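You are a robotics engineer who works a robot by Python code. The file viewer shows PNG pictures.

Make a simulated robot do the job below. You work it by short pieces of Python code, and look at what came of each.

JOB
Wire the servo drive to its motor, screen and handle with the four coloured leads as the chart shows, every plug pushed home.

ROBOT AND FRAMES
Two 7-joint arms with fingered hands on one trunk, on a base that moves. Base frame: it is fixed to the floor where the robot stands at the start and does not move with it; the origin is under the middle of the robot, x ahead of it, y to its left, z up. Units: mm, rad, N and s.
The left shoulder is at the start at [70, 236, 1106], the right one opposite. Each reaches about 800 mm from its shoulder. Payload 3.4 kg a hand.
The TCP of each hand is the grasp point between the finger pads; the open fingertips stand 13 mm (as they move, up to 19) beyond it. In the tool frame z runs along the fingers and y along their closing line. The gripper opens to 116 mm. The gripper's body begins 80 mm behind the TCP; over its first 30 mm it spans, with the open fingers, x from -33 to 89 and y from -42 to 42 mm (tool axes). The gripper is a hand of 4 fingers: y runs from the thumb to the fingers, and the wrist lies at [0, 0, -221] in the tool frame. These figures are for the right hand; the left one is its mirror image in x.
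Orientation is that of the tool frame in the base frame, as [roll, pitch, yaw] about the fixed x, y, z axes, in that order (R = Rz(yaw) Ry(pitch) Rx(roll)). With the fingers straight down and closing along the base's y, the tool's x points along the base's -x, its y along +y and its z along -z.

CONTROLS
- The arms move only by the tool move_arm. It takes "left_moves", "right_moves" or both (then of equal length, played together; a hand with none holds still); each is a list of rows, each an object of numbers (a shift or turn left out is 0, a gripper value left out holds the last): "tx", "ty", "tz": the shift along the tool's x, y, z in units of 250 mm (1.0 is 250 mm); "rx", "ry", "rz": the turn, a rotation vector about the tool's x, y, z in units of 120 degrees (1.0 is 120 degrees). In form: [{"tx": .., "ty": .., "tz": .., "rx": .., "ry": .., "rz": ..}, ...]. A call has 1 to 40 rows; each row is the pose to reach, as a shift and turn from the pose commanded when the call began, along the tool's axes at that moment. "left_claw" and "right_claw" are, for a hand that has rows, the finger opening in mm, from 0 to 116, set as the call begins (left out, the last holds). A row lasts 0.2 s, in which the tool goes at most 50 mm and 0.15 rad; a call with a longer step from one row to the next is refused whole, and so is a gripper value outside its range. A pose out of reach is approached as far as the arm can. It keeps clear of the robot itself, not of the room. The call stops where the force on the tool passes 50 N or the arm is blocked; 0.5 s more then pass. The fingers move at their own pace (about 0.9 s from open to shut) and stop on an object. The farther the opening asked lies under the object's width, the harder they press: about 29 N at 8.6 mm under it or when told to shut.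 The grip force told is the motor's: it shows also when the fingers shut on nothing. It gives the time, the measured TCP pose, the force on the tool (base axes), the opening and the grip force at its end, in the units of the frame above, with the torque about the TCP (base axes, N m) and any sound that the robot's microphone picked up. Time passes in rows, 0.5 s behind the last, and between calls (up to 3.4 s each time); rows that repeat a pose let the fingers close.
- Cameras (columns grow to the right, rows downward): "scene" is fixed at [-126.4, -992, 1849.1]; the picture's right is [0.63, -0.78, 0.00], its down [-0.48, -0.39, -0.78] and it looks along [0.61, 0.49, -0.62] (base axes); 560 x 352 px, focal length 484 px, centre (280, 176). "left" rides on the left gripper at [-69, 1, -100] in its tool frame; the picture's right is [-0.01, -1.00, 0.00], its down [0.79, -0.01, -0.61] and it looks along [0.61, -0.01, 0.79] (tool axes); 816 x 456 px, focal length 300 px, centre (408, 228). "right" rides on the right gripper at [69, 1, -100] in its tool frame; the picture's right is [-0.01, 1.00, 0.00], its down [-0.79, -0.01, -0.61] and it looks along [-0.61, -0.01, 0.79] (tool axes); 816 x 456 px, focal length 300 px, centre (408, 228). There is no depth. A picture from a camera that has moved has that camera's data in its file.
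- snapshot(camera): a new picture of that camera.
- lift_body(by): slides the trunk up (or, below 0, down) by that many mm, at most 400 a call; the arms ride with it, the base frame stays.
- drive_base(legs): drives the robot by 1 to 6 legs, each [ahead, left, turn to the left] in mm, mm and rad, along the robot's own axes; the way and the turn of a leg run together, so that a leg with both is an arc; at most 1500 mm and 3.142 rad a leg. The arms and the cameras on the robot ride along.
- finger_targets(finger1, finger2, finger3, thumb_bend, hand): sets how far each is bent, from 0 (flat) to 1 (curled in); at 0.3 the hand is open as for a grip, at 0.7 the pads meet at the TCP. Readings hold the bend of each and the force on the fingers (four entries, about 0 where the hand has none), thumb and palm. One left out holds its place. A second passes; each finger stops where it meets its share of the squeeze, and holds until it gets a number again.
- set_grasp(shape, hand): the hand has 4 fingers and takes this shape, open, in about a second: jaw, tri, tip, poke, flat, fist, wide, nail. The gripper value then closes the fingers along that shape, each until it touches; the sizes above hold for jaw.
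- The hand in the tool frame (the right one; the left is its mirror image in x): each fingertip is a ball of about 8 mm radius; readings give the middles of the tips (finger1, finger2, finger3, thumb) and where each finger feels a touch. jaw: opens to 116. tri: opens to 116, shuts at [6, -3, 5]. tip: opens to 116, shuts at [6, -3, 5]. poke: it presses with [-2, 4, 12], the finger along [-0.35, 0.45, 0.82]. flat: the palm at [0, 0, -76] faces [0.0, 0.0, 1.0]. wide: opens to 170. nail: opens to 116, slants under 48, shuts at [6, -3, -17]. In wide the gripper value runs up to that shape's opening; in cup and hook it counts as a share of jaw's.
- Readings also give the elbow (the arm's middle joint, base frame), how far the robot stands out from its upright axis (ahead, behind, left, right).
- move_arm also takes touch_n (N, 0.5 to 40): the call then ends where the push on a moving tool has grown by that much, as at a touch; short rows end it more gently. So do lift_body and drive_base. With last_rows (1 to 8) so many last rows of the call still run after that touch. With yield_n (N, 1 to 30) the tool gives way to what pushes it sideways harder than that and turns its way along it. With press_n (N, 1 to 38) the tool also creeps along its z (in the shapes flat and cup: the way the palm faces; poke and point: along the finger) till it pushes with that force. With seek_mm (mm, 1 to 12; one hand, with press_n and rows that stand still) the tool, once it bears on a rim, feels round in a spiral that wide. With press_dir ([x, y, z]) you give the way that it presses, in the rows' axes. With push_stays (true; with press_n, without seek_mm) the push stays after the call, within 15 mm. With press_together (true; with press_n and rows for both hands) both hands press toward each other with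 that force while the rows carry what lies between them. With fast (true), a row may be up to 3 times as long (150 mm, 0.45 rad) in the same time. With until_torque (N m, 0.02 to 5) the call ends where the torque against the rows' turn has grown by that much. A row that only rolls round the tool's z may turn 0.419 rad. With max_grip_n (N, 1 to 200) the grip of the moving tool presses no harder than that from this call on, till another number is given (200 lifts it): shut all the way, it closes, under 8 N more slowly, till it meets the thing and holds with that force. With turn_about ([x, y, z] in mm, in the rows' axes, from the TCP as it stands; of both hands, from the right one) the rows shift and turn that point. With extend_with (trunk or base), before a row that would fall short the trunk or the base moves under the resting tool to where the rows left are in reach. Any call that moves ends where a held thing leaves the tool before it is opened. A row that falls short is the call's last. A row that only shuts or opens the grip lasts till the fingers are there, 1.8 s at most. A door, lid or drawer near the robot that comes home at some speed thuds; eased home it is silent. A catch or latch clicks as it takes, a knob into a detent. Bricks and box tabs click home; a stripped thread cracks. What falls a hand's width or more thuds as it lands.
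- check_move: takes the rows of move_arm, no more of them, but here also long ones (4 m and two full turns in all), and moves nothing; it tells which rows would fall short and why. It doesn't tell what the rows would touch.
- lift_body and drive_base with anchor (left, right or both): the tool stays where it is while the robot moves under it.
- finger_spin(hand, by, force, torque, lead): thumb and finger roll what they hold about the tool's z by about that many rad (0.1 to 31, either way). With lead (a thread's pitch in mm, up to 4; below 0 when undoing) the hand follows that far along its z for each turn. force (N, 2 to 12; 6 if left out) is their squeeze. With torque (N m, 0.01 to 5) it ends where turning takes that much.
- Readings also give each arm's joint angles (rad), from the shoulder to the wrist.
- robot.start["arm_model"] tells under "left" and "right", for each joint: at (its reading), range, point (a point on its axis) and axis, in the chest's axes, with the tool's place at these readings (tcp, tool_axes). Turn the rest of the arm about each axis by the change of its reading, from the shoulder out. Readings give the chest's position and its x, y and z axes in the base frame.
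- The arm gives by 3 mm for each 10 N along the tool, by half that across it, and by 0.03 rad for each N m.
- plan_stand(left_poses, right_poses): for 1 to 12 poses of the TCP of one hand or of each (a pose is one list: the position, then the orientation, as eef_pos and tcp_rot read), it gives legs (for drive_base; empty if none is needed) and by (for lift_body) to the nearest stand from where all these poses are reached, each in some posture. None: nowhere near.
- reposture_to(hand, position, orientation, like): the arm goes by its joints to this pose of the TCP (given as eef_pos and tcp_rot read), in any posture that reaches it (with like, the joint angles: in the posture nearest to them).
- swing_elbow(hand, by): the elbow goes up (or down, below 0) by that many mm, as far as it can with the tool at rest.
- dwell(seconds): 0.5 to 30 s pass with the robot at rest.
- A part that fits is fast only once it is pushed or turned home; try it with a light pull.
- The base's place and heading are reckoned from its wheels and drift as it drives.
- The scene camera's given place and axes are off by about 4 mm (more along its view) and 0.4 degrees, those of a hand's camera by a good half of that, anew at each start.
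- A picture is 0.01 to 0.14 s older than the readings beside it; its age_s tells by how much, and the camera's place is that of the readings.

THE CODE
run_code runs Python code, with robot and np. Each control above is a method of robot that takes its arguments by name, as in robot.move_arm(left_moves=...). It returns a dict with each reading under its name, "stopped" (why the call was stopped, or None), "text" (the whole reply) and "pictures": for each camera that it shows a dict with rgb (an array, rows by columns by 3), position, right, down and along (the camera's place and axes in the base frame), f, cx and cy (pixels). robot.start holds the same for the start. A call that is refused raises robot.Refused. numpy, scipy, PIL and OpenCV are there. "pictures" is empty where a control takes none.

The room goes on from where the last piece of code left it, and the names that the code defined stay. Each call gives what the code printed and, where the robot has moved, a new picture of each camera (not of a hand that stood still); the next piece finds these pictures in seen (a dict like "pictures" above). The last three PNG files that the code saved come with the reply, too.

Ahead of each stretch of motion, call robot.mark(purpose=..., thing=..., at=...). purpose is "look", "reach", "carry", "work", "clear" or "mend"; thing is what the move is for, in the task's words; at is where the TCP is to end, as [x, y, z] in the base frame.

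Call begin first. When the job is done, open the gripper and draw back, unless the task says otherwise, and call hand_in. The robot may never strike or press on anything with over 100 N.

Request:
begin()

```text
The code runs in /workdir/runs/start0.
time_s: 0.0
left_eef_pos: [395.1, 112.0, 1285.1]
left_tcp_rot: [-3.14, 0.001, -3.141]
left_wrist_force: [0.4, -0.5, -0.2]
left_moment: [-0.02, -0.01, 0.0]
left_opening: 116.0
left_finger_force: 0.0
left_shape: jaw
left_bend: [0.3, 0.3, 0.3, 0.3]
left_finger forces: [0.0, 0.0, 0.0, 0.0, 0.0, 0.0]
left_fingertips: [[-18.9, 66.2, 5.1], [19.6, 65.9, 5.2], [19.1, -66.6, 4.7], [-19.3, -65.8, 4.3]]
left_joint angles: [2.782, 0.213, -2.196, 1.037, -0.459, 2.009, -0.881]
left_elbow: [181.3, 273.0, 1353.2]
right_eef_pos: [349.2, -218.4, 1217.8]
right_tcp_rot: [3.14, 0.001, 3.14]
right_wrist_force: [-0.2, -0.5, 0.1]
right_moment: [0.02, 0.0, 0.01]
right_opening: 115.9
right_finger_force: 0.2
right_shape: jaw
right_bend: [0.3, 0.3, 0.3, 0.3]
right_finger forces: [0.0, 0.1, 0.0, 0.1, 0.0, 0.1]
right_fingertips: [[19.7, 66.0, 4.9], [-19.4, 66.2, 4.7], [-18.2, -66.0, 4.7], [19.0, -66.0, 4.5]]
right_joint angles: [-0.038, 2.559, 0.661, 1.651, -0.492, 1.81, 2.182]
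right_elbow: [99.9, -369.1, 1341.9]
trunk travel left (down, up): [-612.0, 328.0]
robot x, y, heading: [3.2, -2.4, -0.004]
stands out: [491.0, 263.0, 348.0, 450.0]
chest position: [2.6, -1.4, 1106.1]
chest axes: [[1.0, 0.0, -0.0018], [0.0, 1.0, 0.0005], [0.0018, -0.0005, 1.0]]
at 0 s; pictures: scene, right, left
```

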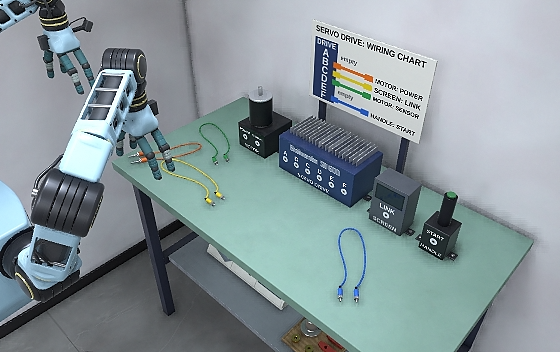

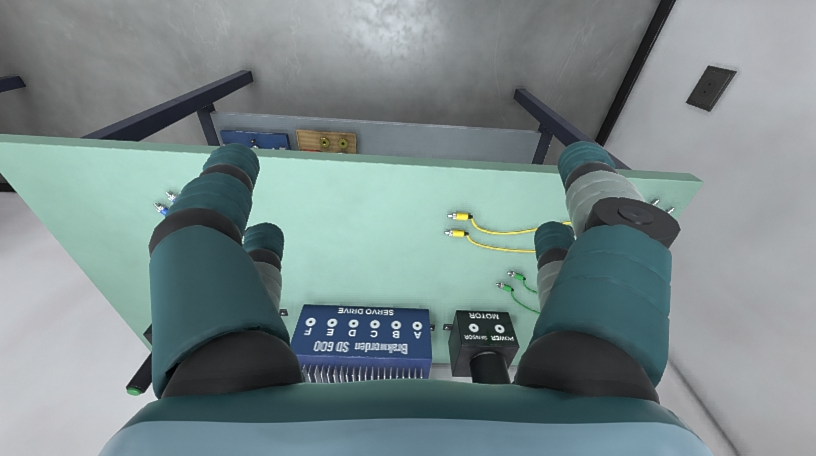

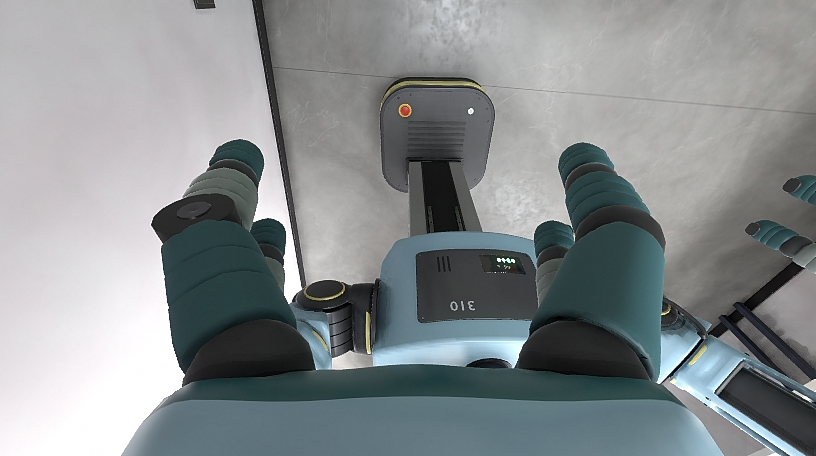

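```python
from PIL import Image
import cv2, json
print(robot.start.keys())
for k,p in robot.start['pictures'].items():
    print(k,{a:(np.round(b,4).tolist() if a!='rgb' else b.shape) for a,b in p.items()})
print(json.dumps(robot.start['arm_model'],default=lambda o:np.asarray(o).tolist()))
def crop(p,box,s,name):
    im=p['rgb'] if isinstance(p,dict) else p
    x0,y0,x1,y1=box
    c=cv2.resize(im[y0:y1,x0:x1],None,fx=s,fy=s,interpolation=cv2.INTER_CUBIC)
    Image.fromarray(c).save(name)
P0=robot.start['pictures']
crop(P0['scene'],(220,0,480,270),4,'a.png')
crop(P0['scene'],(100,90,300,240),6,'b.png')
crop(P0['right'],(280,150,710,400),3,'c.png')
```

```text
dict_keys(['stopped', 'text', 'time_s', 'left_eef_pos', 'left_tcp_rot', 'left_wrist_force', 'left_moment', 'left_opening', 'left_finger_force', 'left_shape', 'left_bend', 'left_finger forces', 'left_fingertips', 'left_joint angles', 'left_elbow', 'right_eef_pos', 'right_tcp_rot', 'right_wrist_force', 'right_moment', 'right_opening', 'right_finger_force', 'right_shape', 'right_bend', 'right_finger forces', 'right_fingertips', 'right_joint angles', 'right_elbow', 'trunk travel left (down, up)', 'robot x, y, heading', 'stands out', 'chest position', 'chest axes', 'pictures', 'arm_model'])
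scene {'position': [-126.4, -992.0, 1849.1], 'right': [0.6284, -0.7779, 0.0], 'down': [-0.482, -0.3893, -0.7849], 'along': [0.6106, 0.4932, -0.6196], 'f': 483.6, 'cx': 280.0, 'cy': 176.0, 'age_s': 0.089, 'rgb': (352, 560, 3)}
right {'position': [278.1, -217.4, 1317.7], 'right': [0.011, 0.9999, 0.0022], 'down': [0.7944, -0.01, 0.6074], 'along': [0.6073, -0.005, -0.7945], 'f': 299.5, 'cx': 408.0, 'cy': 228.0, 'age_s': 0.045, 'rgb': (456, 816, 3)}
left {'position': [463.4, 113.2, 1384.7], 'right': [0.0111, -0.9999, 0.0015], 'down': [-0.7943, -0.0079, 0.6075], 'along': [-0.6075, -0.008, -0.7943], 'f': 299.5, 'cx': 408.0, 'cy': 228.0, 'age_s': 0.038, 'rgb': (456, 816, 3)}
{"left": {"at": [2.78205, 0.21328, -2.19615, 1.0369, -0.45972, 2.00957, -0.88122], "range": [[-1.15192, 2.96706], [-0.40143, 2.56563], [-2.56563, 2.56563], [0.03491, 2.51327], [-2.86234, 2.86234], [-2.00713, 2.00713], [-3.00197, 3.00197]], "point": [[68.0, 169.7, 0.1], [68.0, 236.6, 0.1], [96.0, 254.0, 75.2], [179.0, 271.9, 249.2], [246.4, 233.0, 314.0], [390.4, 114.4, 402.3], [390.6, 114.3, 347.3]], "axis": [[0.0, -1.0, 0.0005], [-0.9367, 0.0002, 0.3502], [-0.3422, -0.2121, -0.9154], [0.7161, 0.5719, -0.4002], [-0.6979, 0.5742, -0.4281], [0.6351, 0.7724, 0.0008], [-0.0032, 0.0016, 1.0]], "slides": [false, false, false, false, false, false, false], "tcp": [391.1, 114.1, 180.9], "tool_axes": [[-1.0, -0.0014, -0.0032], [-0.0014, 1.0, -0.0016], [0.0032, -0.0016, -1.0]]}, "right": {"at": [-0.03892, 2.55865, 0.66165, 1.65108, -0.49183, 1.81026, 2.18131], "range": [[-1.15192, 2.96706], [-0.40143, 2.56563], [-2.56563, 2.56563], [0.03491, 2.51327], [-2.86234, 2.86234], [-2.00713, 2.00713], [-3.00197, 3.00197]], "point": [[68.0, -168.6, 0.3], [68.0, -235.5, 0.3], [70.5, -280.7, 68.8], [99.4, -371.3, 237.4], [179.4, -331.9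, 285.3], [343.7, -217.2, 335.0], [343.9, -217.2, 280.0]], "axis": [[0.0, -1.0, 0.0005], [-0.9993, 0.0, 0.0371], [0.031, -0.5501, 0.8345], [-0.5978, 0.6589, 0.4566], [0.796, 0.5555, 0.2406], [-0.5719, 0.8203, -0.002], [0.0041, 0.0004, -1.0]], "slides": [false, false, false, false, false, false, false], "tcp": [344.6, -217.2, 113.6], "tool_axes": [[-1.0, 0.0017, -0.0041], [0.0017, 1.0, 0.0004], [0.0041, 0.0004, -1.0]]}}
at 0 s; pictures: a.png, b.png, c.png
```

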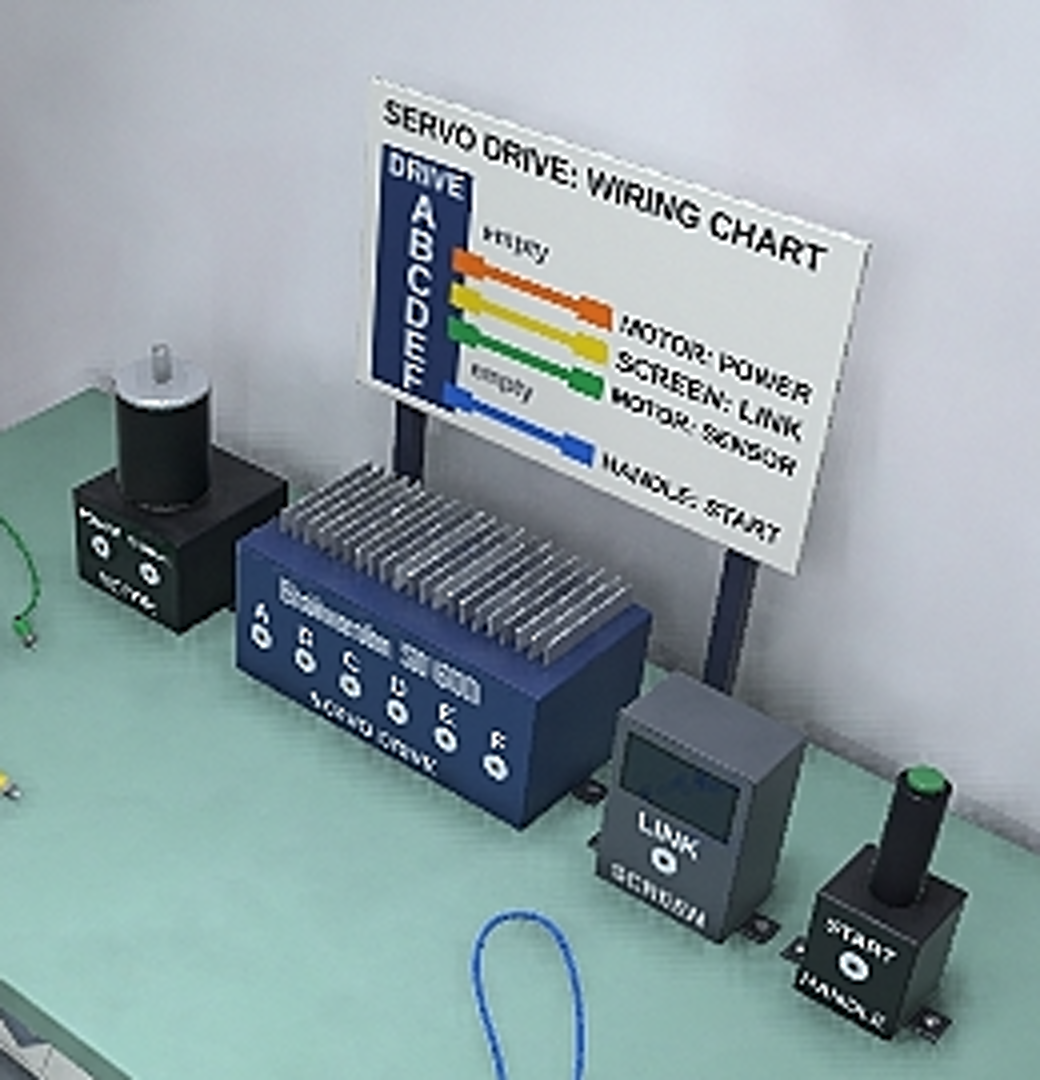

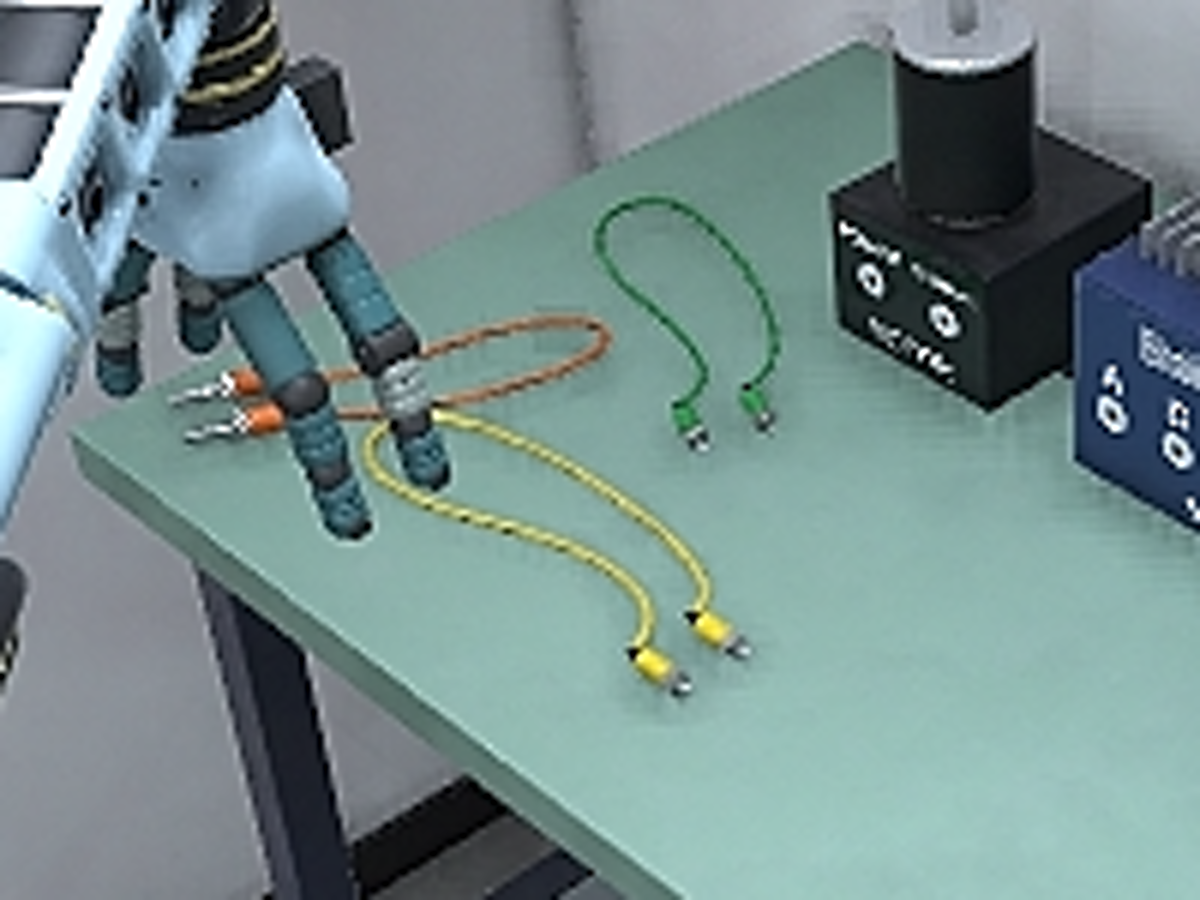

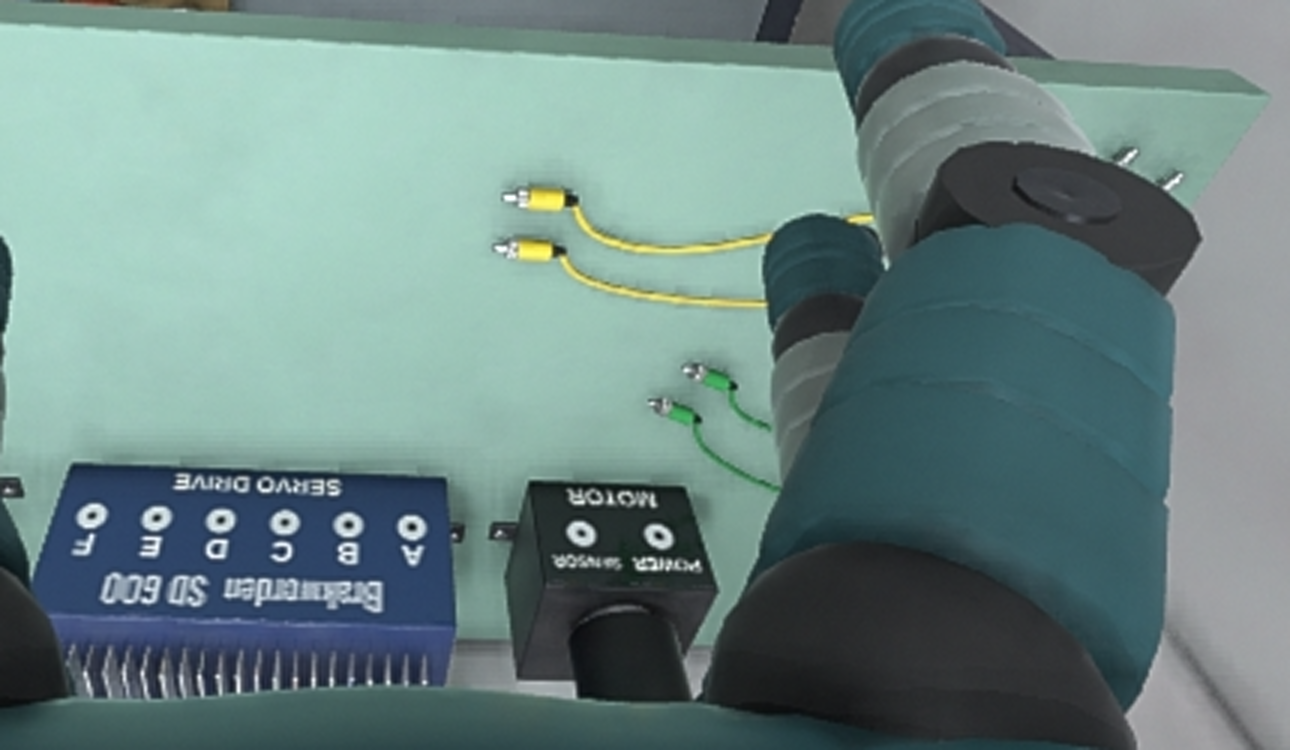

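```python
from scipy.spatial.transform import Rotation as Rot
def ray(p,u,v):
    d=np.array(p['along'])+np.array(p['right'])*(u-p['cx'])/p['f']+np.array(p['down'])*(v-p['cy'])/p['f']
    return np.array(p['position'],float),d/np.linalg.norm(d)
def tri(obs):
    A=np.zeros((3,3));b=np.zeros(3);R=[]
    for p,u,v in obs:
        o,d=ray(p,u,v);M=np.eye(3)-np.outer(d,d);A+=M;b+=M@o;R.append((o,M))
    x=np.linalg.solve(A,b)
    return x,[round(float(np.linalg.norm(M@(x-o))),1) for o,M in R]
def onz(p,u,v,z):
    o,d=ray(p,u,v);return o+d*(z-o[2])/d[2]
def proj(p,X):
    q=np.array(X,float)-np.array(p['position'])
    z=q@np.array(p['along'])
    return np.array([p['cx']+p['f']*(q@np.array(p['right']))/z,p['cy']+p['f']*(q@np.array(p['down']))/z])
S=P0['scene'];Rr=P0['right']
a=lambda x,y:(220+x/4,y/4)
b=lambda x,y:(100+x/6,90+y/6)
c=lambda x,y:(280+x/3,150+y/3)
pts={'A':(a(261,636),c(411,527)),'B':(a(305,660),c(348,525)),'C':(a(350,685),c(285,522)),'D':(a(397,712),c(220,520)),'E':(a(446,739),c(156,518)),'F':(a(496,767),c(91,515)),
'POW':(a(100,546),c(658,536)),'SEN':(a(150,573),c(580,533)),
'drvBL':(a(237,665),c(447,478)),'drvBR':(a(521,828),c(72,463)),'y1':(b(655,665),c(547,199)),'y2':(b(714,630),c(537,250)),'g1':(b(685,418),c(717,380)),'g2':(b(753,402),c(682,413)),'corner':(b(72,432),c(1268,95)),'o1':(b(190,436),c(1137,152)),'o2':(b(172,400),c(1182,176))}
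for k,(s,r) in pts.items():
    x,e=tri([(S,*s),(Rr,*r)]);print(k,x.round(1),e)
crop(S,(300,210,400,320),8,'a.png')
crop(Rr,(430,195,540,305),9,'b.png')
crop(Rr,(120,170,220,250),9,'c.png')
```

```text
A [ 878.9 -201.6  907.4] [2.7, 2.7]
B [ 874.9 -250.   908. ] [2.7, 2.7]
C [ 870.8 -298.   908. ] [3.0, 3.0]
D [ 865.8 -347.1  908.8] [2.6, 2.6]
E [ 862.4 -395.3  908.7] [2.4, 2.4]
F [ 857.8 -443.6  909.1] [2.6, 2.6]
POW [896.7  -7.9 905.3] [2.9, 2.9]
SEN [892.5 -69.4 905.2] [3.1, 3.1]
drvBL [ 885.2 -170.8  858.2] [3.5, 3.5]
drvBR [ 857.  -470.6  862.2] [3.6, 3.6]
y1 [ 603.4 -119.4  865.9] [4.7, 4.7]
y2 [ 645.2 -121.   863. ] [4.1, 4.1]
g1 [770.1  24.  861.2] [3.9, 3.9]
g2 [807.2   5.8 859.9] [3.8, 3.8]
corner [510.5 232.5 908.1] [4.6, 4.6]
o1 [571.7 222.1 870.9] [6.3, 6.3]
o2 [589.4 260.2 868.9] [5.2, 5.2]
at 0 s; pictures: a.png, b.png, c.png
```

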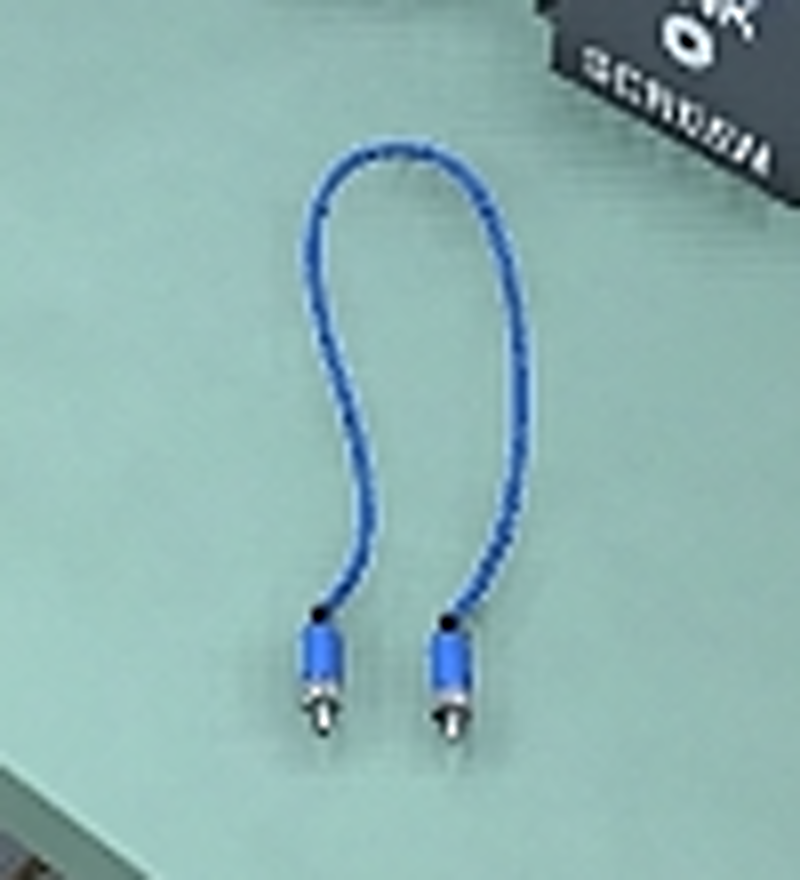

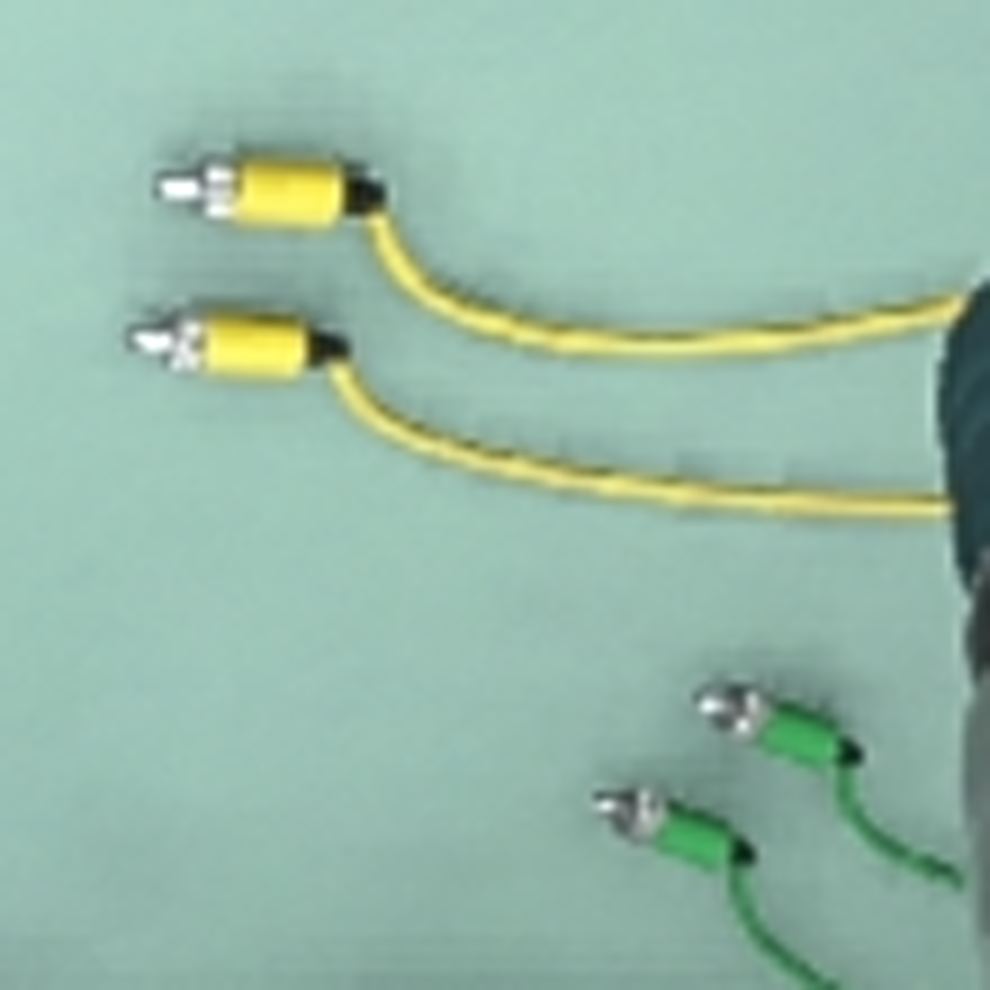

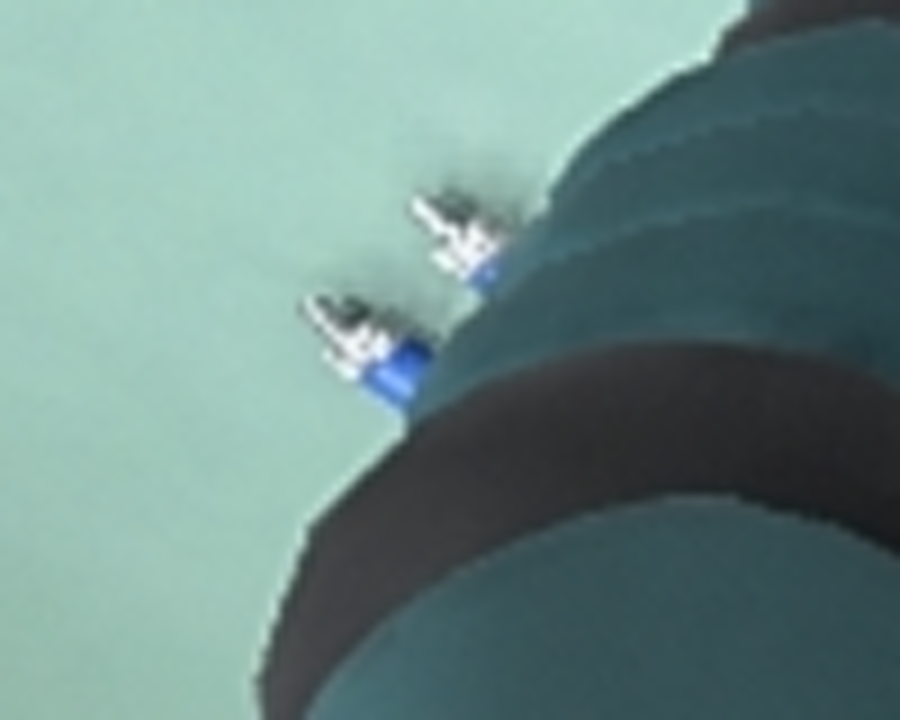

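```python
ZT=857
print('edge R cam',[onz(Rr,u,v,ZT).round(0) for u,v in [(0,142),(300,158),(500,169),(702,181)]])
print('edge S cam',[onz(S,u,v,ZT).round(0) for u,v in [(112,162),(243,97),(533,238),(350,346),(460,350)]])
# panel plane
n_in=np.array([np.cos(np.radians(-5)),np.sin(np.radians(-5)),0]);A0=np.array([878.9,-201.6,907.4])
def onplane(p,u,v,X0,n):
    o,d=ray(p,u,v);return o+d*((X0-o)@n)/(d@n)
for k,uv in dict(LINK=a(664,860),START=a(853,966),scrBL=a(597,876),scrBR=a(722,942),scrTL=a(620,712),scrTR=a(755,783),drvTL=a(237,540),drvTR=a(535,700),hTL=a(820,890),hBR=a(893,1037),mTL=a(75,490),mTR=a(178,545),mBR=a(180,632)).items():
    print(k,onplane(S,*uv,A0,n_in).round(0), onz(S,*uv,908).round(0),onz(S,*uv,ZT).round(0))
def curve(p,pp,z):
    X=np.array([onz(p,u,v,z) for u,v in pp]);return X,np.linalg.norm(np.diff(X,axis=0),axis=1).sum()
bb=lambda x,y:(300+x/8,210+y/8)
cur={'blue':[bb(*q) for q in [(322,735),(320,612),(365,550),(360,450),(325,340),(312,250),(335,175),(400,150),(470,180),(510,270),(522,400),(512,530),(480,590),(449,622),(452,742)]],
'yellow':[b(*q) for q in [(690,692),(632,652),(648,615),(620,570),(540,535),(430,505),(380,475),(372,440),(410,413),(480,425),(580,475),(670,535),(705,585),(692,616),(750,655)]],
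'green':[b(*q) for q in [(705,447),(678,403),(703,378),(680,330),(620,280),(598,240),(620,208),(660,200),(720,235),(765,295),(775,355),(748,387),(773,430)]],
'orange':[b(*q) for q in [(186,437),(285,417),(380,412),(470,393),(560,370),(605,345),(595,322),(540,320),(430,350),(340,375),(265,380),(168,402)]]}
for k,pp in cur.items():
    X,L=curve(S,pp,ZT+5);print(k,round(L),X[:,:2].round(0).tolist())
crop(S,(110,140,170,175),16,'a.png')
```

```text
edge R cam [array([ 451., -864.,  857.]), array([ 483., -396.,  857.]), array([507., -64., 857.]), array([534., 290., 857.])]
edge S cam [array([549., 296., 857.]), array([1168.,  252.,  857.]), array([1082., -942.,  857.]), array([ 463., -722.,  857.]), array([ 612., -922.,  857.])]
LINK [ 845. -593.  914.] [ 851. -591.  908.] [ 904. -569.  857.]
START [ 832. -742.  915.] [ 839. -741.  908.] [ 891. -727.  857.]
scrBL [ 849. -543.  866.] [ 807. -562.  908.] [ 858. -539.  857.]
scrBR [ 840. -649.  872.] [ 804. -662.  908.] [ 854. -644.  857.]
scrTL [ 849. -540. 1019.] [ 980. -480.  908.] [1040. -452.  857.]
scrTR [ 840. -648. 1019.] [ 969. -602.  908.] [1028. -581.  857.]
drvTL [ 881. -175.  992.] [980. -95. 908.] [1040.  -46.  857.]
drvTR [ 855. -471.  992.] [ 951. -420.  908.] [1009. -389.  857.]
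hTL [ 835. -708.  962.] [ 893. -691.  908.] [ 948. -674.  857.]
hBR [ 828. -781.  875.] [ 796. -788.  908.] [ 846. -777.  857.]
mTL [898.  20. 955.] [952.  72. 908.] [1010.  130.  857.]
mTR [ 887. -107.  956.] [942. -59. 908.] [1000.   -9.  857.]
mBR [ 887. -107.  867.] [ 844. -144.  908.] [897. -98. 857.]
blue 562 [[549.0, -639.0], [588.0, -612.0], [619.0, -609.0], [653.0, -585.0], [687.0, -549.0], [720.0, -522.0], [757.0, -507.0], [782.0, -519.0], [785.0, -546.0], [756.0, -581.0], [706.0, -615.0], [656.0, -642.0], [628.0, -647.0], [611.0, -646.0], [572.0, -671.0]]
yellow 672 [[609.0, -143.0], [612.0, -97.0], [638.0, -82.0], [655.0, -44.0], [649.0, 12.0], [629.0, 79.0], [629.0, 121.0], [648.0, 150.0], [679.0, 153.0], [696.0, 113.0], [699.0, 34.0], [693.0, -43.0], [675.0, -88.0], [652.0, -101.0], [649.0, -146.0]]
green 588 [[762.0, -2.0], [782.0, 41.0], [809.0, 47.0], [836.0, 92.0], [851.0, 159.0], [874.0, 203.0], [908.0, 219.0], [931.0, 206.0], [926.0, 147.0], [895.0, 79.0], [853.0, 30.0], [819.0, 20.0], [798.0, -20.0]]
orange 531 [[583.0, 235.0], [631.0, 206.0], [668.0, 168.0], [714.0, 141.0], [762.0, 118.0], [797.0, 116.0], [810.0, 138.0], [790.0, 165.0], [728.0, 193.0], [678.0, 214.0], [647.0, 244.0], [598.0, 270.0]]
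at 0 s; pictures: a.png
```

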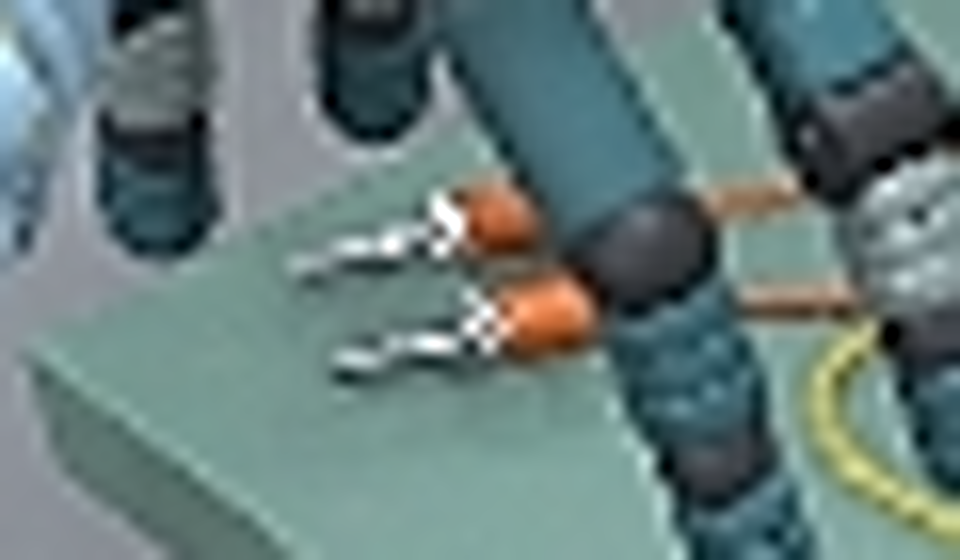

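```python
from scipy.optimize import least_squares
AM=robot.start['arm_model']
def fk(h,q,full=False):
    m=AM[h];R=np.eye(3);t=np.zeros(3);P=[]
    for i in range(7):
        ax=np.array(m['axis'][i]);ax=ax/np.linalg.norm(ax);p=np.array(m['point'][i])
        P.append(R@p+t)
        Ri=Rot.from_rotvec(ax*(q[i]-m['at'][i])).as_matrix()
        t=R@(p-Ri@p)+t;R=R@Ri
    T=R@np.array(m['tcp'])+t;RT=R@np.array(m['tool_axes']).T
    return (T,RT,P) if full else (T,RT)
for h in ('left','right'):
    T,RT,P=fk(h,robot.start[h+'_joint angles'],True)
    print(h,T.round(1),np.linalg.norm(P[3]-P[1]),np.linalg.norm(P[5]-P[3]),np.round(RT,3))
def toolR(head,tilt,h,cam='low'):
    # head: heading of plug (deg); tilt: fingers lean forward (deg); cam low: camera behind/below, high: camera on top
    hd=np.radians(head);t=np.radians(tilt)
    f=np.array([np.cos(hd),np.sin(hd),0]);up=np.array([0,0,1.])
    z=f*np.sin(t)-up*np.cos(t);c=-(f*np.cos(t)+up*np.sin(t))
    if cam=='high':c=-c
    x=c if h=='right' else -c
    return np.column_stack([x,np.cross(z,x),z])
def ik(h,pos,R,chest,q0,hd=0,w=0.02):
    Rc=Rot.from_euler('z',hd).as_matrix()
    p=Rc.T@(np.array(pos)-np.array(chest));Rl=Rc.T@R
    lo,hi=np.array(AM[h]['range']).T
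    q0=np.clip(q0,lo+1e-3,hi-1e-3)
    def res(q):
        T,RT=fk(h,q)
        return np.r_[(T-p)/100,Rot.from_matrix(Rl.T@RT).as_rotvec()*2,w*(q-q0)]
    s=least_squares(res,q0,bounds=(lo,hi))
    r=res(s.x)
    return s.x,np.linalg.norm(r[:3])*100,np.linalg.norm(r[3:6])/2,np.min(np.r_[s.x-lo,hi-s.x])
def ikbest(h,pos,R,chest,hd=0,n=12):
    lo,hi=np.array(AM[h]['range']).T;out=[]
    rs=np.random.RandomState(0)
    for i in range(n):
        q0=lo+(hi-lo)*(0.15+0.7*rs.rand(7))
        q,e,er,m=ik(h,pos,R,chest,q0,hd,w=0.005)
        if e<1.5 and er<0.01: out.append((round(m,2),q.round(2).tolist(),(fk(h,q,True)[2][3]).round(0).tolist()))
    return sorted(out,reverse=True)
for cam in ('low','high'):
  for h,pos,hd in [('right',(850,-298,910),-5),('right',(625,-120,865),-95),('right',(580,-625,865),-145),('left',(870,-8,910),-5),('left',(610,215,865),148),('left',(775,24,865),-115)]:
    o=ikbest(h,pos,toolR(hd,35,h,cam),(230,-230,1150),n=8)
    print(cam,h,pos,hd,len(o),o[:2])
```

```text
left [391.1 113.8 180.8] 274.98709144518426 304.85377214423323 [[-1.    -0.001  0.003]
 [-0.001  1.    -0.002]
 [-0.003 -0.002 -1.   ]]
right [ 344.6 -217.3  113.8] 275.034561666443 304.8853219924969 [[-1.     0.003  0.005]
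 [ 0.003  1.     0.   ]
 [-0.005  0.    -1.   ]]
low right (850, -298, 910) -5 7 [(np.float64(0.48), [1.01, 0.27, -1.01, 1.48, 0.45, -1.53, -0.59], [305.0, -286.0, -130.0]), (np.float64(0.39), [0.73, -0.01, -0.57, 1.48, 0.02, -1.61, -0.94], [269.0, -218.0, -187.0])]
low right (625, -120, 865) -95 0 []
low right (580, -625, 865) -145 2 [(np.float64(0.03), [1.29, 1.16, -1.55, 1.78, -1.72, 1.97, -1.55], [199.0, -475.0, -37.0]), (np.float64(0.0), [1.2, 1.16, -1.44, 1.78, 1.39, -2.01, 1.59], [196.0, -474.0, -46.0])]
low left (870, -8, 910) -5 7 [(np.float64(0.7), [0.91, 0.67, -0.82, 1.57, 0.73, -1.31, -1.02], [260.0, 389.0, -124.0]), (np.float64(0.65), [0.84, 0.61, -0.7, 1.57, 0.66, -1.36, -1.08], [258.0, 377.0, -141.0])]
low left (610, 215, 865) 148 6 [(np.float64(0.06), [1.35, 1.13, -1.61, 1.54, -1.74, 1.94, -1.72], [207.0, 472.0, -31.0]), (np.float64(0.05), [-0.95, 2.52, 0.15, 1.54, 2.16, -1.32, 1.3], [268.0, 392.0, 107.0])]
low left (775, 24, 865) -115 6 [(np.float64(0.47), [1.46, 0.64, -1.78, 0.77, -0.86, 1.54, -0.4], [303.0, 377.0, -32.0]), (np.float64(0.42), [1.38, 0.64, -1.57, 0.77, -1.02, 1.59, -0.36], [300.0, 378.0, -45.0])]
high right (850, -298, 910) -5 6 [(np.float64(0.49), [1.32, 0.38, -1.42, 1.48, -2.37, 1.37, -0.35], [325.0, -311.0, -61.0]), (np.float64(0.39), [0.75, 0.03, -0.61, 1.48, 0.06, -1.61, 2.24], [273.0, -226.0, -183.0])]
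high right (625, -120, 865) -95 0 []
high right (580, -625, 865) -145 1 [(np.float64(0.0), [1.2, 1.16, -1.44, 1.78, 1.39, -2.01, -1.55], [196.0, -474.0, -46.0])]
high left (870, -8, 910) -5 8 [(np.float64(0.72), [1.21, 0.8, -1.26, 1.57, 0.93, -1.14, 2.29], [268.0, 413.0, -66.0]), (np.float64(0.7), [1.29, 0.81, -1.37, 1.57, -2.16, 1.09, -0.82], [270.0, 416.0, -52.0])]
high left (610, 215, 865) 148 3 [(np.float64(0.0), [1.19, 1.13, -1.39, 1.54, 1.32, -2.01, -1.73], [203.0, 471.0, -48.0]), (np.float64(0.0), [0.93, -0.4, 1.04, 1.54, 1.55, 1.78, -0.03], [286.0, 152.0, -144.0])]
high left (775, 24, 865) -115 2 [(np.float64(0.0), [1.72, 0.48, -2.57, 0.77, -0.18, 1.42, 2.53], [318.0, 350.0, 14.0]), (np.float64(0.0), [1.29, -0.15, 1.36, 0.77, -0.93, -2.01, -0.97], [334.0, 222.0, -70.0])]
at 0 s; pictures: none, as the robot has not moved
```

```python
print('feet',onz(Rr,248,76,0).round(0),onz(Rr,519,93,0).round(0),onz(S,168,313,0).round(0))
print('shelf', tri([(S,168,259),(Rr,540,131)]))
robot.mark(purpose='reach',thing='green lead plug',at=[800,10,865])
r=robot.set_grasp(shape='tip',hand='left')
print(r['text'])
L=robot.snapshot(camera='left');print(L.keys())
```

```text
feet [ 515. -855.    0.] [591. 239.   0.] [595. 245.   0.]
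shelf (array([624.50386822, 205.71702272, 360.68040126]), [3.6, 3.6])
time_s: 0.9
left_eef_pos: [395.2, 112.2, 1285.3]
left_tcp_rot: [-3.14, -0.001, -3.141]
left_wrist_force: [0.8, -0.1, 0.0]
left_moment: [-0.01, -0.01, -0.03]
left_opening: 116.0
left_finger_force: 0.2
left_shape: tip
left_bend: [0.3, 0.3, 0.3, 0.3]
left_finger forces: [0.0, 0.0, 0.0, 0.0, 0.0, 0.1]
left_fingertips: [[-18.9, 66.2, 5.1], [19.6, 65.9, 5.2], [19.1, -66.6, 4.7], [-19.3, -65.8, 4.3]]
left_joint angles: [2.78, 0.213, -2.196, 1.035, -0.461, 2.012, -0.881]
left_elbow: [181.4, 271.9, 1353.9]
right_eef_pos: [349.0, -218.8, 1218.3]
right_tcp_rot: [3.14, 0.001, 3.14]
right_wrist_force: [0.2, -0.1, -0.3]
right_moment: [-0.03, -0.01, 0.02]
right_opening: 115.9
right_finger_force: 0.1
right_shape: jaw
right_bend: [0.3, 0.3, 0.3, 0.3]
right_finger forces: [0.0, 0.1, 0.0, 0.0, 0.0, 0.1]
right_fingertips: [[19.7, 66.0, 4.9], [-19.4, 66.2, 4.7], [-18.2, -66.0, 4.7], [19.0, -66.0, 4.5]]
right_joint angles: [-0.038, 2.559, 0.661, 1.649, -0.492, 1.813, 2.18]
right_elbow: [99.9, -370.6, 1340.9]
trunk travel left (down, up): [-612.0, 328.0]
robot x, y, heading: [3.2, -2.4, -0.004]
stands out: [491.0, 263.0, 348.0, 450.0]
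chest position: [2.6, -1.4, 1106.1]
chest axes: [[1.0, 0.0, -0.0018], [0.0, 1.0, 0.0005], [0.0018, -0.0005, 1.0]]
dict_keys(['stopped', 'text', 'taken', 'pictures'])
at 1 s; pictures: scene
```

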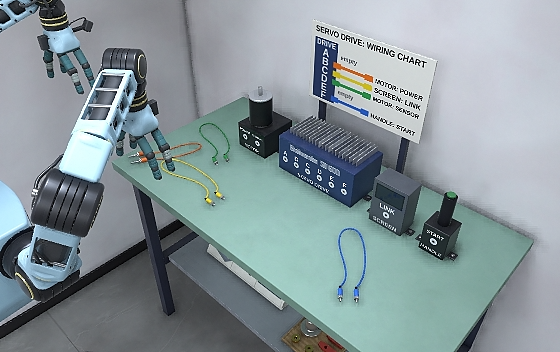

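```python
Lc=P0['left']
print('wall L',[onz(Lc,u,v,0).round(0) for u,v in [(263,5),(283,120),(300,270)]])
print('wall R',[onz(Rr,u,v,0).round(0) for u,v in [(658,5),(598,135)]])
print('wall S',[onz(S,u,v,0).round(0) for u,v in [(0,338),(140,250)]])
print('base',[onz(Lc,u,v,200).round(0) for u,v in [(383,90),(493,92),(440,78),(390,185)]])
import time
def toolpos(pinch,R,h):
    off=np.array([6 if h=='right' else -6,-3,5.]);return np.array(pinch)-R@off
tasks=[('g1',(775,24,865),-115),('o1',(620,212,865),148),('y',(648,-120,865),-95),('POW',(872,-6,908),-5),('D',(840,-345,908),-5)]
t0=time.time()
for chest in [(230,-150,1150),(230,-150,1250),(270,-150,1250),(270,-150,1320),(270,-250,1250),(270,-50,1250),(270,-50,1320)]:
    s=''
    for nm,pos,hd in tasks:
        o=ikbest('left',pos,toolR(hd,30,'left','low'),chest,n=6)
        s+=f" {nm}:{o[0][0] if o else None}"
    print(chest,s,round(time.time()-t0))
```

```text
wall L [array([440., 648.,   0.]), array([ 19., 676.,   0.]), array([-947.,  799.,    0.])]
wall R [array([305., 669.,  -0.]), array([772., 631.,   0.])]
wall S [array([ 52., 712.,   0.]), array([761., 655.,  -0.])]
base [array([196., 200., 200.]), array([ 194., -206.,  200.]), array([239.,  -6., 200.]), array([-201.,  185.,  200.])]
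(230, -150, 1150)  g1:0.67 o1:0.12 y:0.62 POW:0.58 D:None 4
(230, -150, 1250)  g1:0.69 o1:0.39 y:0.79 POW:0.79 D:None 10
(270, -150, 1250)  g1:0.79 o1:0.35 y:0.63 POW:0.74 D:None 15
(270, -150, 1320)  g1:0.79 o1:0.55 y:0.82 POW:0.84 D:None 20
(270, -250, 1250)  g1:0.72 o1:0.37 y:0.57 POW:0.83 D:0.22 25
(270, -50, 1250)  g1:0.82 o1:0.34 y:0.8 POW:0.63 D:None 30
(270, -50, 1320)  g1:0.7 o1:0.53 y:0.76 POW:0.56 D:None 37
at 1 s; pictures: none, as the robot has not moved
```

```python
TH=np.radians(-5)
def uv2xy(u,v): return np.array([u*np.cos(TH)-v*np.sin(TH),u*np.sin(TH)+v*np.cos(TH)])
def bestbranch(h,pos,R,chest,q0):
    # maximise margin near q0's branch
    Rc=Rot.from_euler('z',TH).as_matrix();p=Rc.T@(np.array(pos)-np.array(chest));Rl=Rc.T@R
    lo,hi=np.array(AM[h]['range']).T;mid=(lo+hi)/2;hw=(hi-lo)/2
    def res(q):
        T,RT=fk(h,q);return np.r_[(T-p)/20,Rot.from_matrix(Rl.T@RT).as_rotvec()*10,0.1*((q-mid)/hw)**4]
    s=least_squares(res,np.clip(q0,lo+.01,hi-.01),bounds=(lo,hi));r=res(s.x)
    return s.x.round(2).tolist(),round(np.linalg.norm(r[:3])*20,1),round(float(np.min(np.r_[s.x-lo,hi-s.x])),2),fk(h,s.x,True)[2][3].round(0).tolist()
for v,zc in [(-400,1230),(-430,1230),(-430,1280)]:
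    ch=np.r_[uv2xy(270,v),zc];print('stand',ch.round(0))
    for nm,h,pos,hd,q0 in [('b1','right',(570,-626,865),-145,[1.2,1.16,-1.44,1.78,1.39,-1.9,1.59]),('F','right',(835,-441,908),-5,[1,.5,-1,1.3,.7,-1.3,-.6]),('START','right',(812,-739,908),-5,[1,.5,-1,1.3,.7,-1.3,-.6]),
      ('y','left',(648,-120,865),-95,[1.3,.8,-1.6,1.4,-1.5,1.3,0.3]),('C','left',(848,-296,908),-5,[1.3,.8,-1.6,1.4,-2,1.2,2]),('LINK','left',(826,-589,908),-5,[1.3,.3,-1.6,1.,-2,1.2,2])]:
        print('  ',nm,bestbranch(h,pos,toolR(hd,30,h),ch,q0))
for v,zc in [(-190,1230),(-190,1280)]:
    ch=np.r_[uv2xy(270,v),zc];print('stand',ch.round(0))
    for nm,h,pos,hd,q0 in [('g','left',(807,6,865),-115,[1.3,.8,-1.6,1.4,-1.5,1.3,0]),('o','left',(635,250,865),148,[1.35,1.13,-1.61,1.54,-1.74,1.9,-1.72]),('POW','left',(872,-6,908),-5,[1.3,.8,-1.6,1.4,-2,1.2,2]),('D','left',(842,-345,908),-5,[1.3,.3,-1.6,1.,-2,1.2,2])]:
        print('  ',nm,bestbranch(h,pos,toolR(hd,30,h),ch,q0))
```

```text
stand [ 234. -422. 1230.]
   b1 ([1.46, 0.52, -1.98, 1.68, 1.66, -1.59, 2.03], np.float64(0.0), 0.42, [316.0, -348.0, -39.0])
   F ([1.23, 0.05, -1.51, 1.14, 0.76, -1.25, -0.37], np.float64(0.0), 0.46, [327.0, -222.0, -90.0])
   START ([1.02, 0.88, -1.23, 1.59, 0.87, -1.08, -0.8], np.float64(0.0), 0.92, [239.0, -430.0, -94.0])
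   y ([0.6, 1.43, -1.06, 1.73, -1.19, 1.06, 0.04], np.float64(0.0), 0.79, [116.0, 504.0, -44.0])
   C ([1.07, 0.69, -1.3, 1.59, -2.37, 1.19, 2.52], np.float64(0.0), 0.48, [272.0, 390.0, -103.0])
   LINK ([1.3, -0.34, -1.63, 0.62, -2.23, 1.12, 2.71], np.float64(0.1), 0.06, [307.0, 118.0, -69.0])
stand [ 231. -452. 1230.]
   b1 ([1.46, 0.42, -1.97, 1.62, 1.7, -1.58, 2.07], np.float64(0.0), 0.42, [326.0, -323.0, -40.0])
   F ([1.24, -0.06, -1.52, 1.01, 0.76, -1.23, -0.38], np.float64(0.0), 0.34, [325.0, -189.0, -87.0])
   START ([1.05, 0.82, -1.27, 1.6, 0.84, -1.11, -0.73], np.float64(0.0), 0.89, [251.0, -418.0, -95.0])
   y ([0.61, 1.45, -1.06, 1.65, -1.14, 1.09, -0.06], np.float64(0.0), 0.87, [113.0, 505.0, -40.0])
   C ([1.06, 0.77, -1.29, 1.61, -2.34, 1.15, 2.47], np.float64(0.0), 0.52, [260.0, 407.0, -99.0])
   LINK ([1.28, -0.17, -1.59, 0.86, -2.3, 1.18, 2.76], np.float64(0.0), 0.23, [321.0, 161.0, -76.0])
stand [ 231. -452. 1280.]
   b1 ([1.3, 0.39, -1.93, 1.5, 1.58, -1.57, 2.03], np.float64(0.0), 0.44, [319.0, -315.0, -80.0])
   F ([1.12, -0.12, -1.5, 0.87, 0.66, -1.14, -0.4], np.float64(0.0), 0.28, [311.0, -174.0, -113.0])
   START ([0.89, 0.76, -1.18, 1.5, 0.73, -1.05, -0.77], np.float64(0.0), 0.96, [244.0, -404.0, -127.0])
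   y ([0.56, 1.34, -1.09, 1.53, -1.16, 1.03, -0.13], np.float64(0.0), 0.97, [125.0, 497.0, -67.0])
   C ([0.97, 0.72, -1.3, 1.51, -2.41, 1.05, 2.48], np.float64(0.0), 0.45, [257.0, 397.0, -119.0])
   LINK ([1.2, -0.25, -1.64, 0.69, -2.32, 1.06, 2.74], np.float64(0.0), 0.15, [308.0, 142.0, -95.0])
stand [ 252. -213. 1230.]
   g ([1.22, 0.7, -1.54, 0.86, -1.13, 1.39, -0.31], np.float64(0.0), 0.62, [283.0, 390.0, -76.0])
   o ([1.28, 1.27, -1.76, 1.51, -1.74, 1.62, -1.75], np.float64(0.0), 0.38, [171.0, 489.0, -36.0])
   POW ([1.05, 0.89, -1.27, 1.62, -2.27, 1.08, 2.38], np.float64(0.0), 0.59, [240.0, 432.0, -90.0])
   D ([1.27, -0.14, -1.57, 0.93, -2.33, 1.21, 2.78], np.float64(0.0), 0.22, [323.0, 171.0, -79.0])
stand [ 252. -213. 1280.]
   g ([1.12, 0.57, -1.48, 0.63, -1.16, 1.37, -0.44], np.float64(0.0), 0.59, [291.0, 359.0, -104.0])
   o ([1.13, 1.18, -1.71, 1.39, -1.76, 1.52, -1.76], np.float64(0.0), 0.49, [185.0, 478.0, -59.0])
   POW ([0.95, 0.84, -1.28, 1.52, -2.34, 0.98, 2.38], np.float64(0.0), 0.52, [239.0, 421.0, -111.0])
   D ([1.19, -0.2, -1.62, 0.77, -2.35, 1.09, 2.77], np.float64(0.0), 0.2, [311.0, 154.0, -98.0])
at 1 s; pictures: none, as the robot has not moved
```

```python
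def show(r,h=None):
    hs=[h] if h else ['left','right']
    print('t',r.get('time_s'),'stopped:',r.get('stopped'))
    for hh in hs:
        print(hh,{k[len(hh)+1:]:v for k,v in r.items() if k.startswith(hh+'_') and k[len(hh)+1:] in('eef_pos','tcp_rot','wrist_force','moment','opening','finger_force','fingertips','joint angles','elbow','finger forces','bend')})
    extra={k:v for k,v in r.items() if not(k.startswith('left_') or k.startswith('right_')) and k not in('text','pictures','time_s','stopped','stands out','chest axes','trunk travel left (down, up)')}
    print(extra)
robot.mark(purpose='reach',thing='blue lead plug',at=[570,-626,865])
r=robot.drive_base(legs=[[247,-440,-0.083]]);show(r)
r=robot.lift_body(by=120);show(r);print(r['chest axes'])
ST=r
```

```text
t 4.3 stopped: None
left {'eef_pos': [630.5, -378.0, 1286.1], 'tcp_rot': [3.14, -0.003, 3.049], 'wrist_force': [-0.8, 0.0, 0.7], 'moment': [0.02, 0.02, -0.03], 'opening': 116.0, 'finger_force': 0.2, 'bend': [0.3, 0.3, 0.3, 0.3], 'finger forces': [0.1, 0.0, 0.0, 0.0, 0.0, 0.1], 'fingertips': [[-18.9, 66.2, 5.1], [19.6, 65.9, 5.2], [19.1, -66.6, 4.7], [-19.3, -65.8, 4.3]], 'joint angles': [2.78, 0.211, -2.196, 1.033, -0.461, 2.012, -0.883], 'elbow': [430.8, -199.2, 1353.0]}
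right {'eef_pos': [552.1, -701.4, 1216.8], 'tcp_rot': [3.139, -0.001, 3.046], 'wrist_force': [0.4, -0.5, -0.6], 'moment': [0.03, -0.01, 0.02], 'opening': 115.9, 'finger_force': 0.1, 'bend': [0.3, 0.3, 0.3, 0.3], 'finger forces': [0.1, 0.1, 0.1, 0.1, 0.2, 0.1], 'fingertips': [[19.7, 66.0, 4.9], [-19.4, 66.2, 4.7], [-18.2, -66.0, 4.7], [19.0, -66.0, 4.5]], 'joint angles': [-0.04, 2.559, 0.661, 1.649, -0.492, 1.812, 2.18], 'elbow': [290.4, -833.0, 1341.9]}
{'robot x, y, heading': [227.5, -450.7, -0.091], 'chest position': [227.4, -453.8, 1105.0]}
t 6.5 stopped: None
left {'eef_pos': [630.4, -376.9, 1404.6], 'tcp_rot': [-3.142, -0.003, 3.049], 'wrist_force': [0.0, -0.6, -1.2], 'moment': [-0.04, -0.01, 0.02], 'opening': 116.0, 'finger_force': 0.1, 'bend': [0.3, 0.3, 0.3, 0.3], 'finger forces': [0.0, 0.0, 0.1, 0.0, 0.1, 0.1], 'fingertips': [[-18.9, 66.2, 5.1], [19.6, 65.9, 5.2], [19.1, -66.6, 4.7], [-19.3, -65.8, 4.3]], 'joint angles': [2.779, 0.213, -2.192, 1.031, -0.463, 2.014, -0.88], 'elbow': [436.4, -200.0, 1472.6]}
right {'eef_pos': [552.1, -702.9, 1336.9], 'tcp_rot': [3.141, 0.0, 3.047], 'wrist_force': [0.5, -0.9, 0.8], 'moment': [-0.02, 0.05, -0.02], 'opening': 115.9, 'finger_force': 0.0, 'bend': [0.3, 0.3, 0.3, 0.3], 'finger forces': [0.0, 0.0, 0.0, 0.1, 0.0, 0.0], 'fingertips': [[19.7, 66.0, 4.9], [-19.4, 66.2, 4.7], [-18.2, -66.0, 4.7], [19.0, -66.0, 4.5]], 'joint angles': [-0.042, 2.557, 0.663, 1.649, -0.492, 1.812, 2.182], 'elbow': [286.8, -831.7, 1462.1]}
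{'robot x, y, heading': [227.5, -450.8, -0.091], 'chest position': [227.9, -453.6, 1225.3]}
[[0.9957, -0.0931, -0.0019], [0.0931, 0.9957, 0.0005], [0.0019, -0.0007, 1.0]]
at 6 s; pictures: scene, right, left
```

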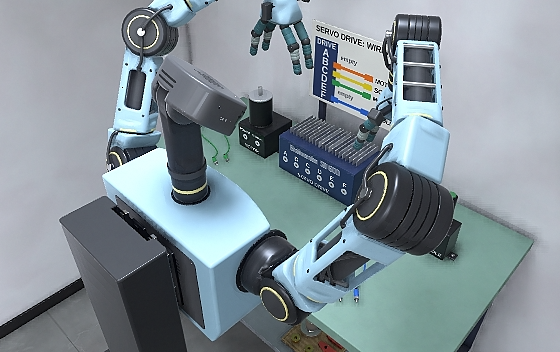

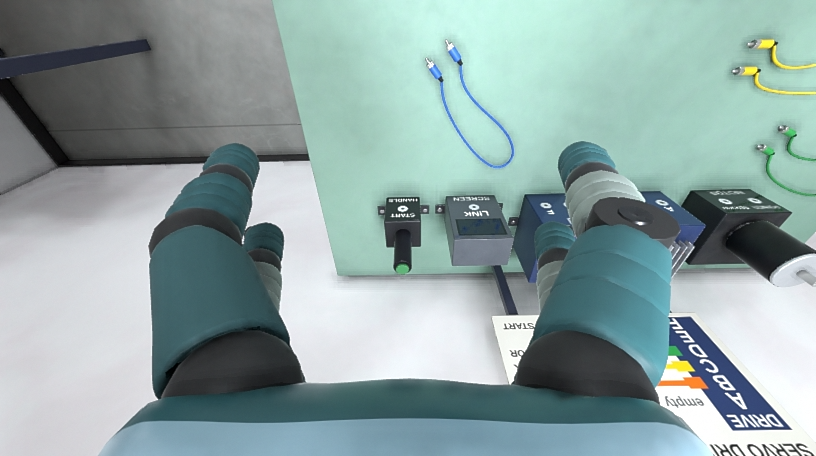

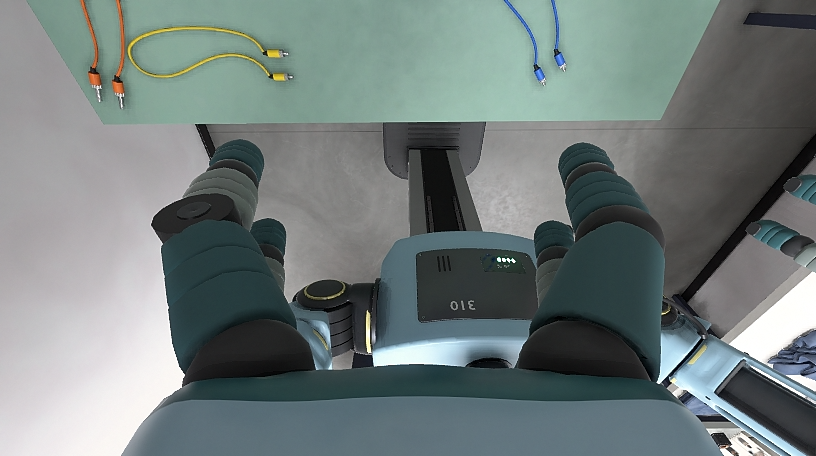

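```python
P1=dict(seen)
crop(P1['right'],(410,25,480,95),12,'a.png')
crop(P1['left'],(515,35,585,100),12,'b.png')
crop(P1['left'],(70,30,310,120),5,'c.png')
```

```text
at 6 s; pictures: a.png, b.png, c.png
```

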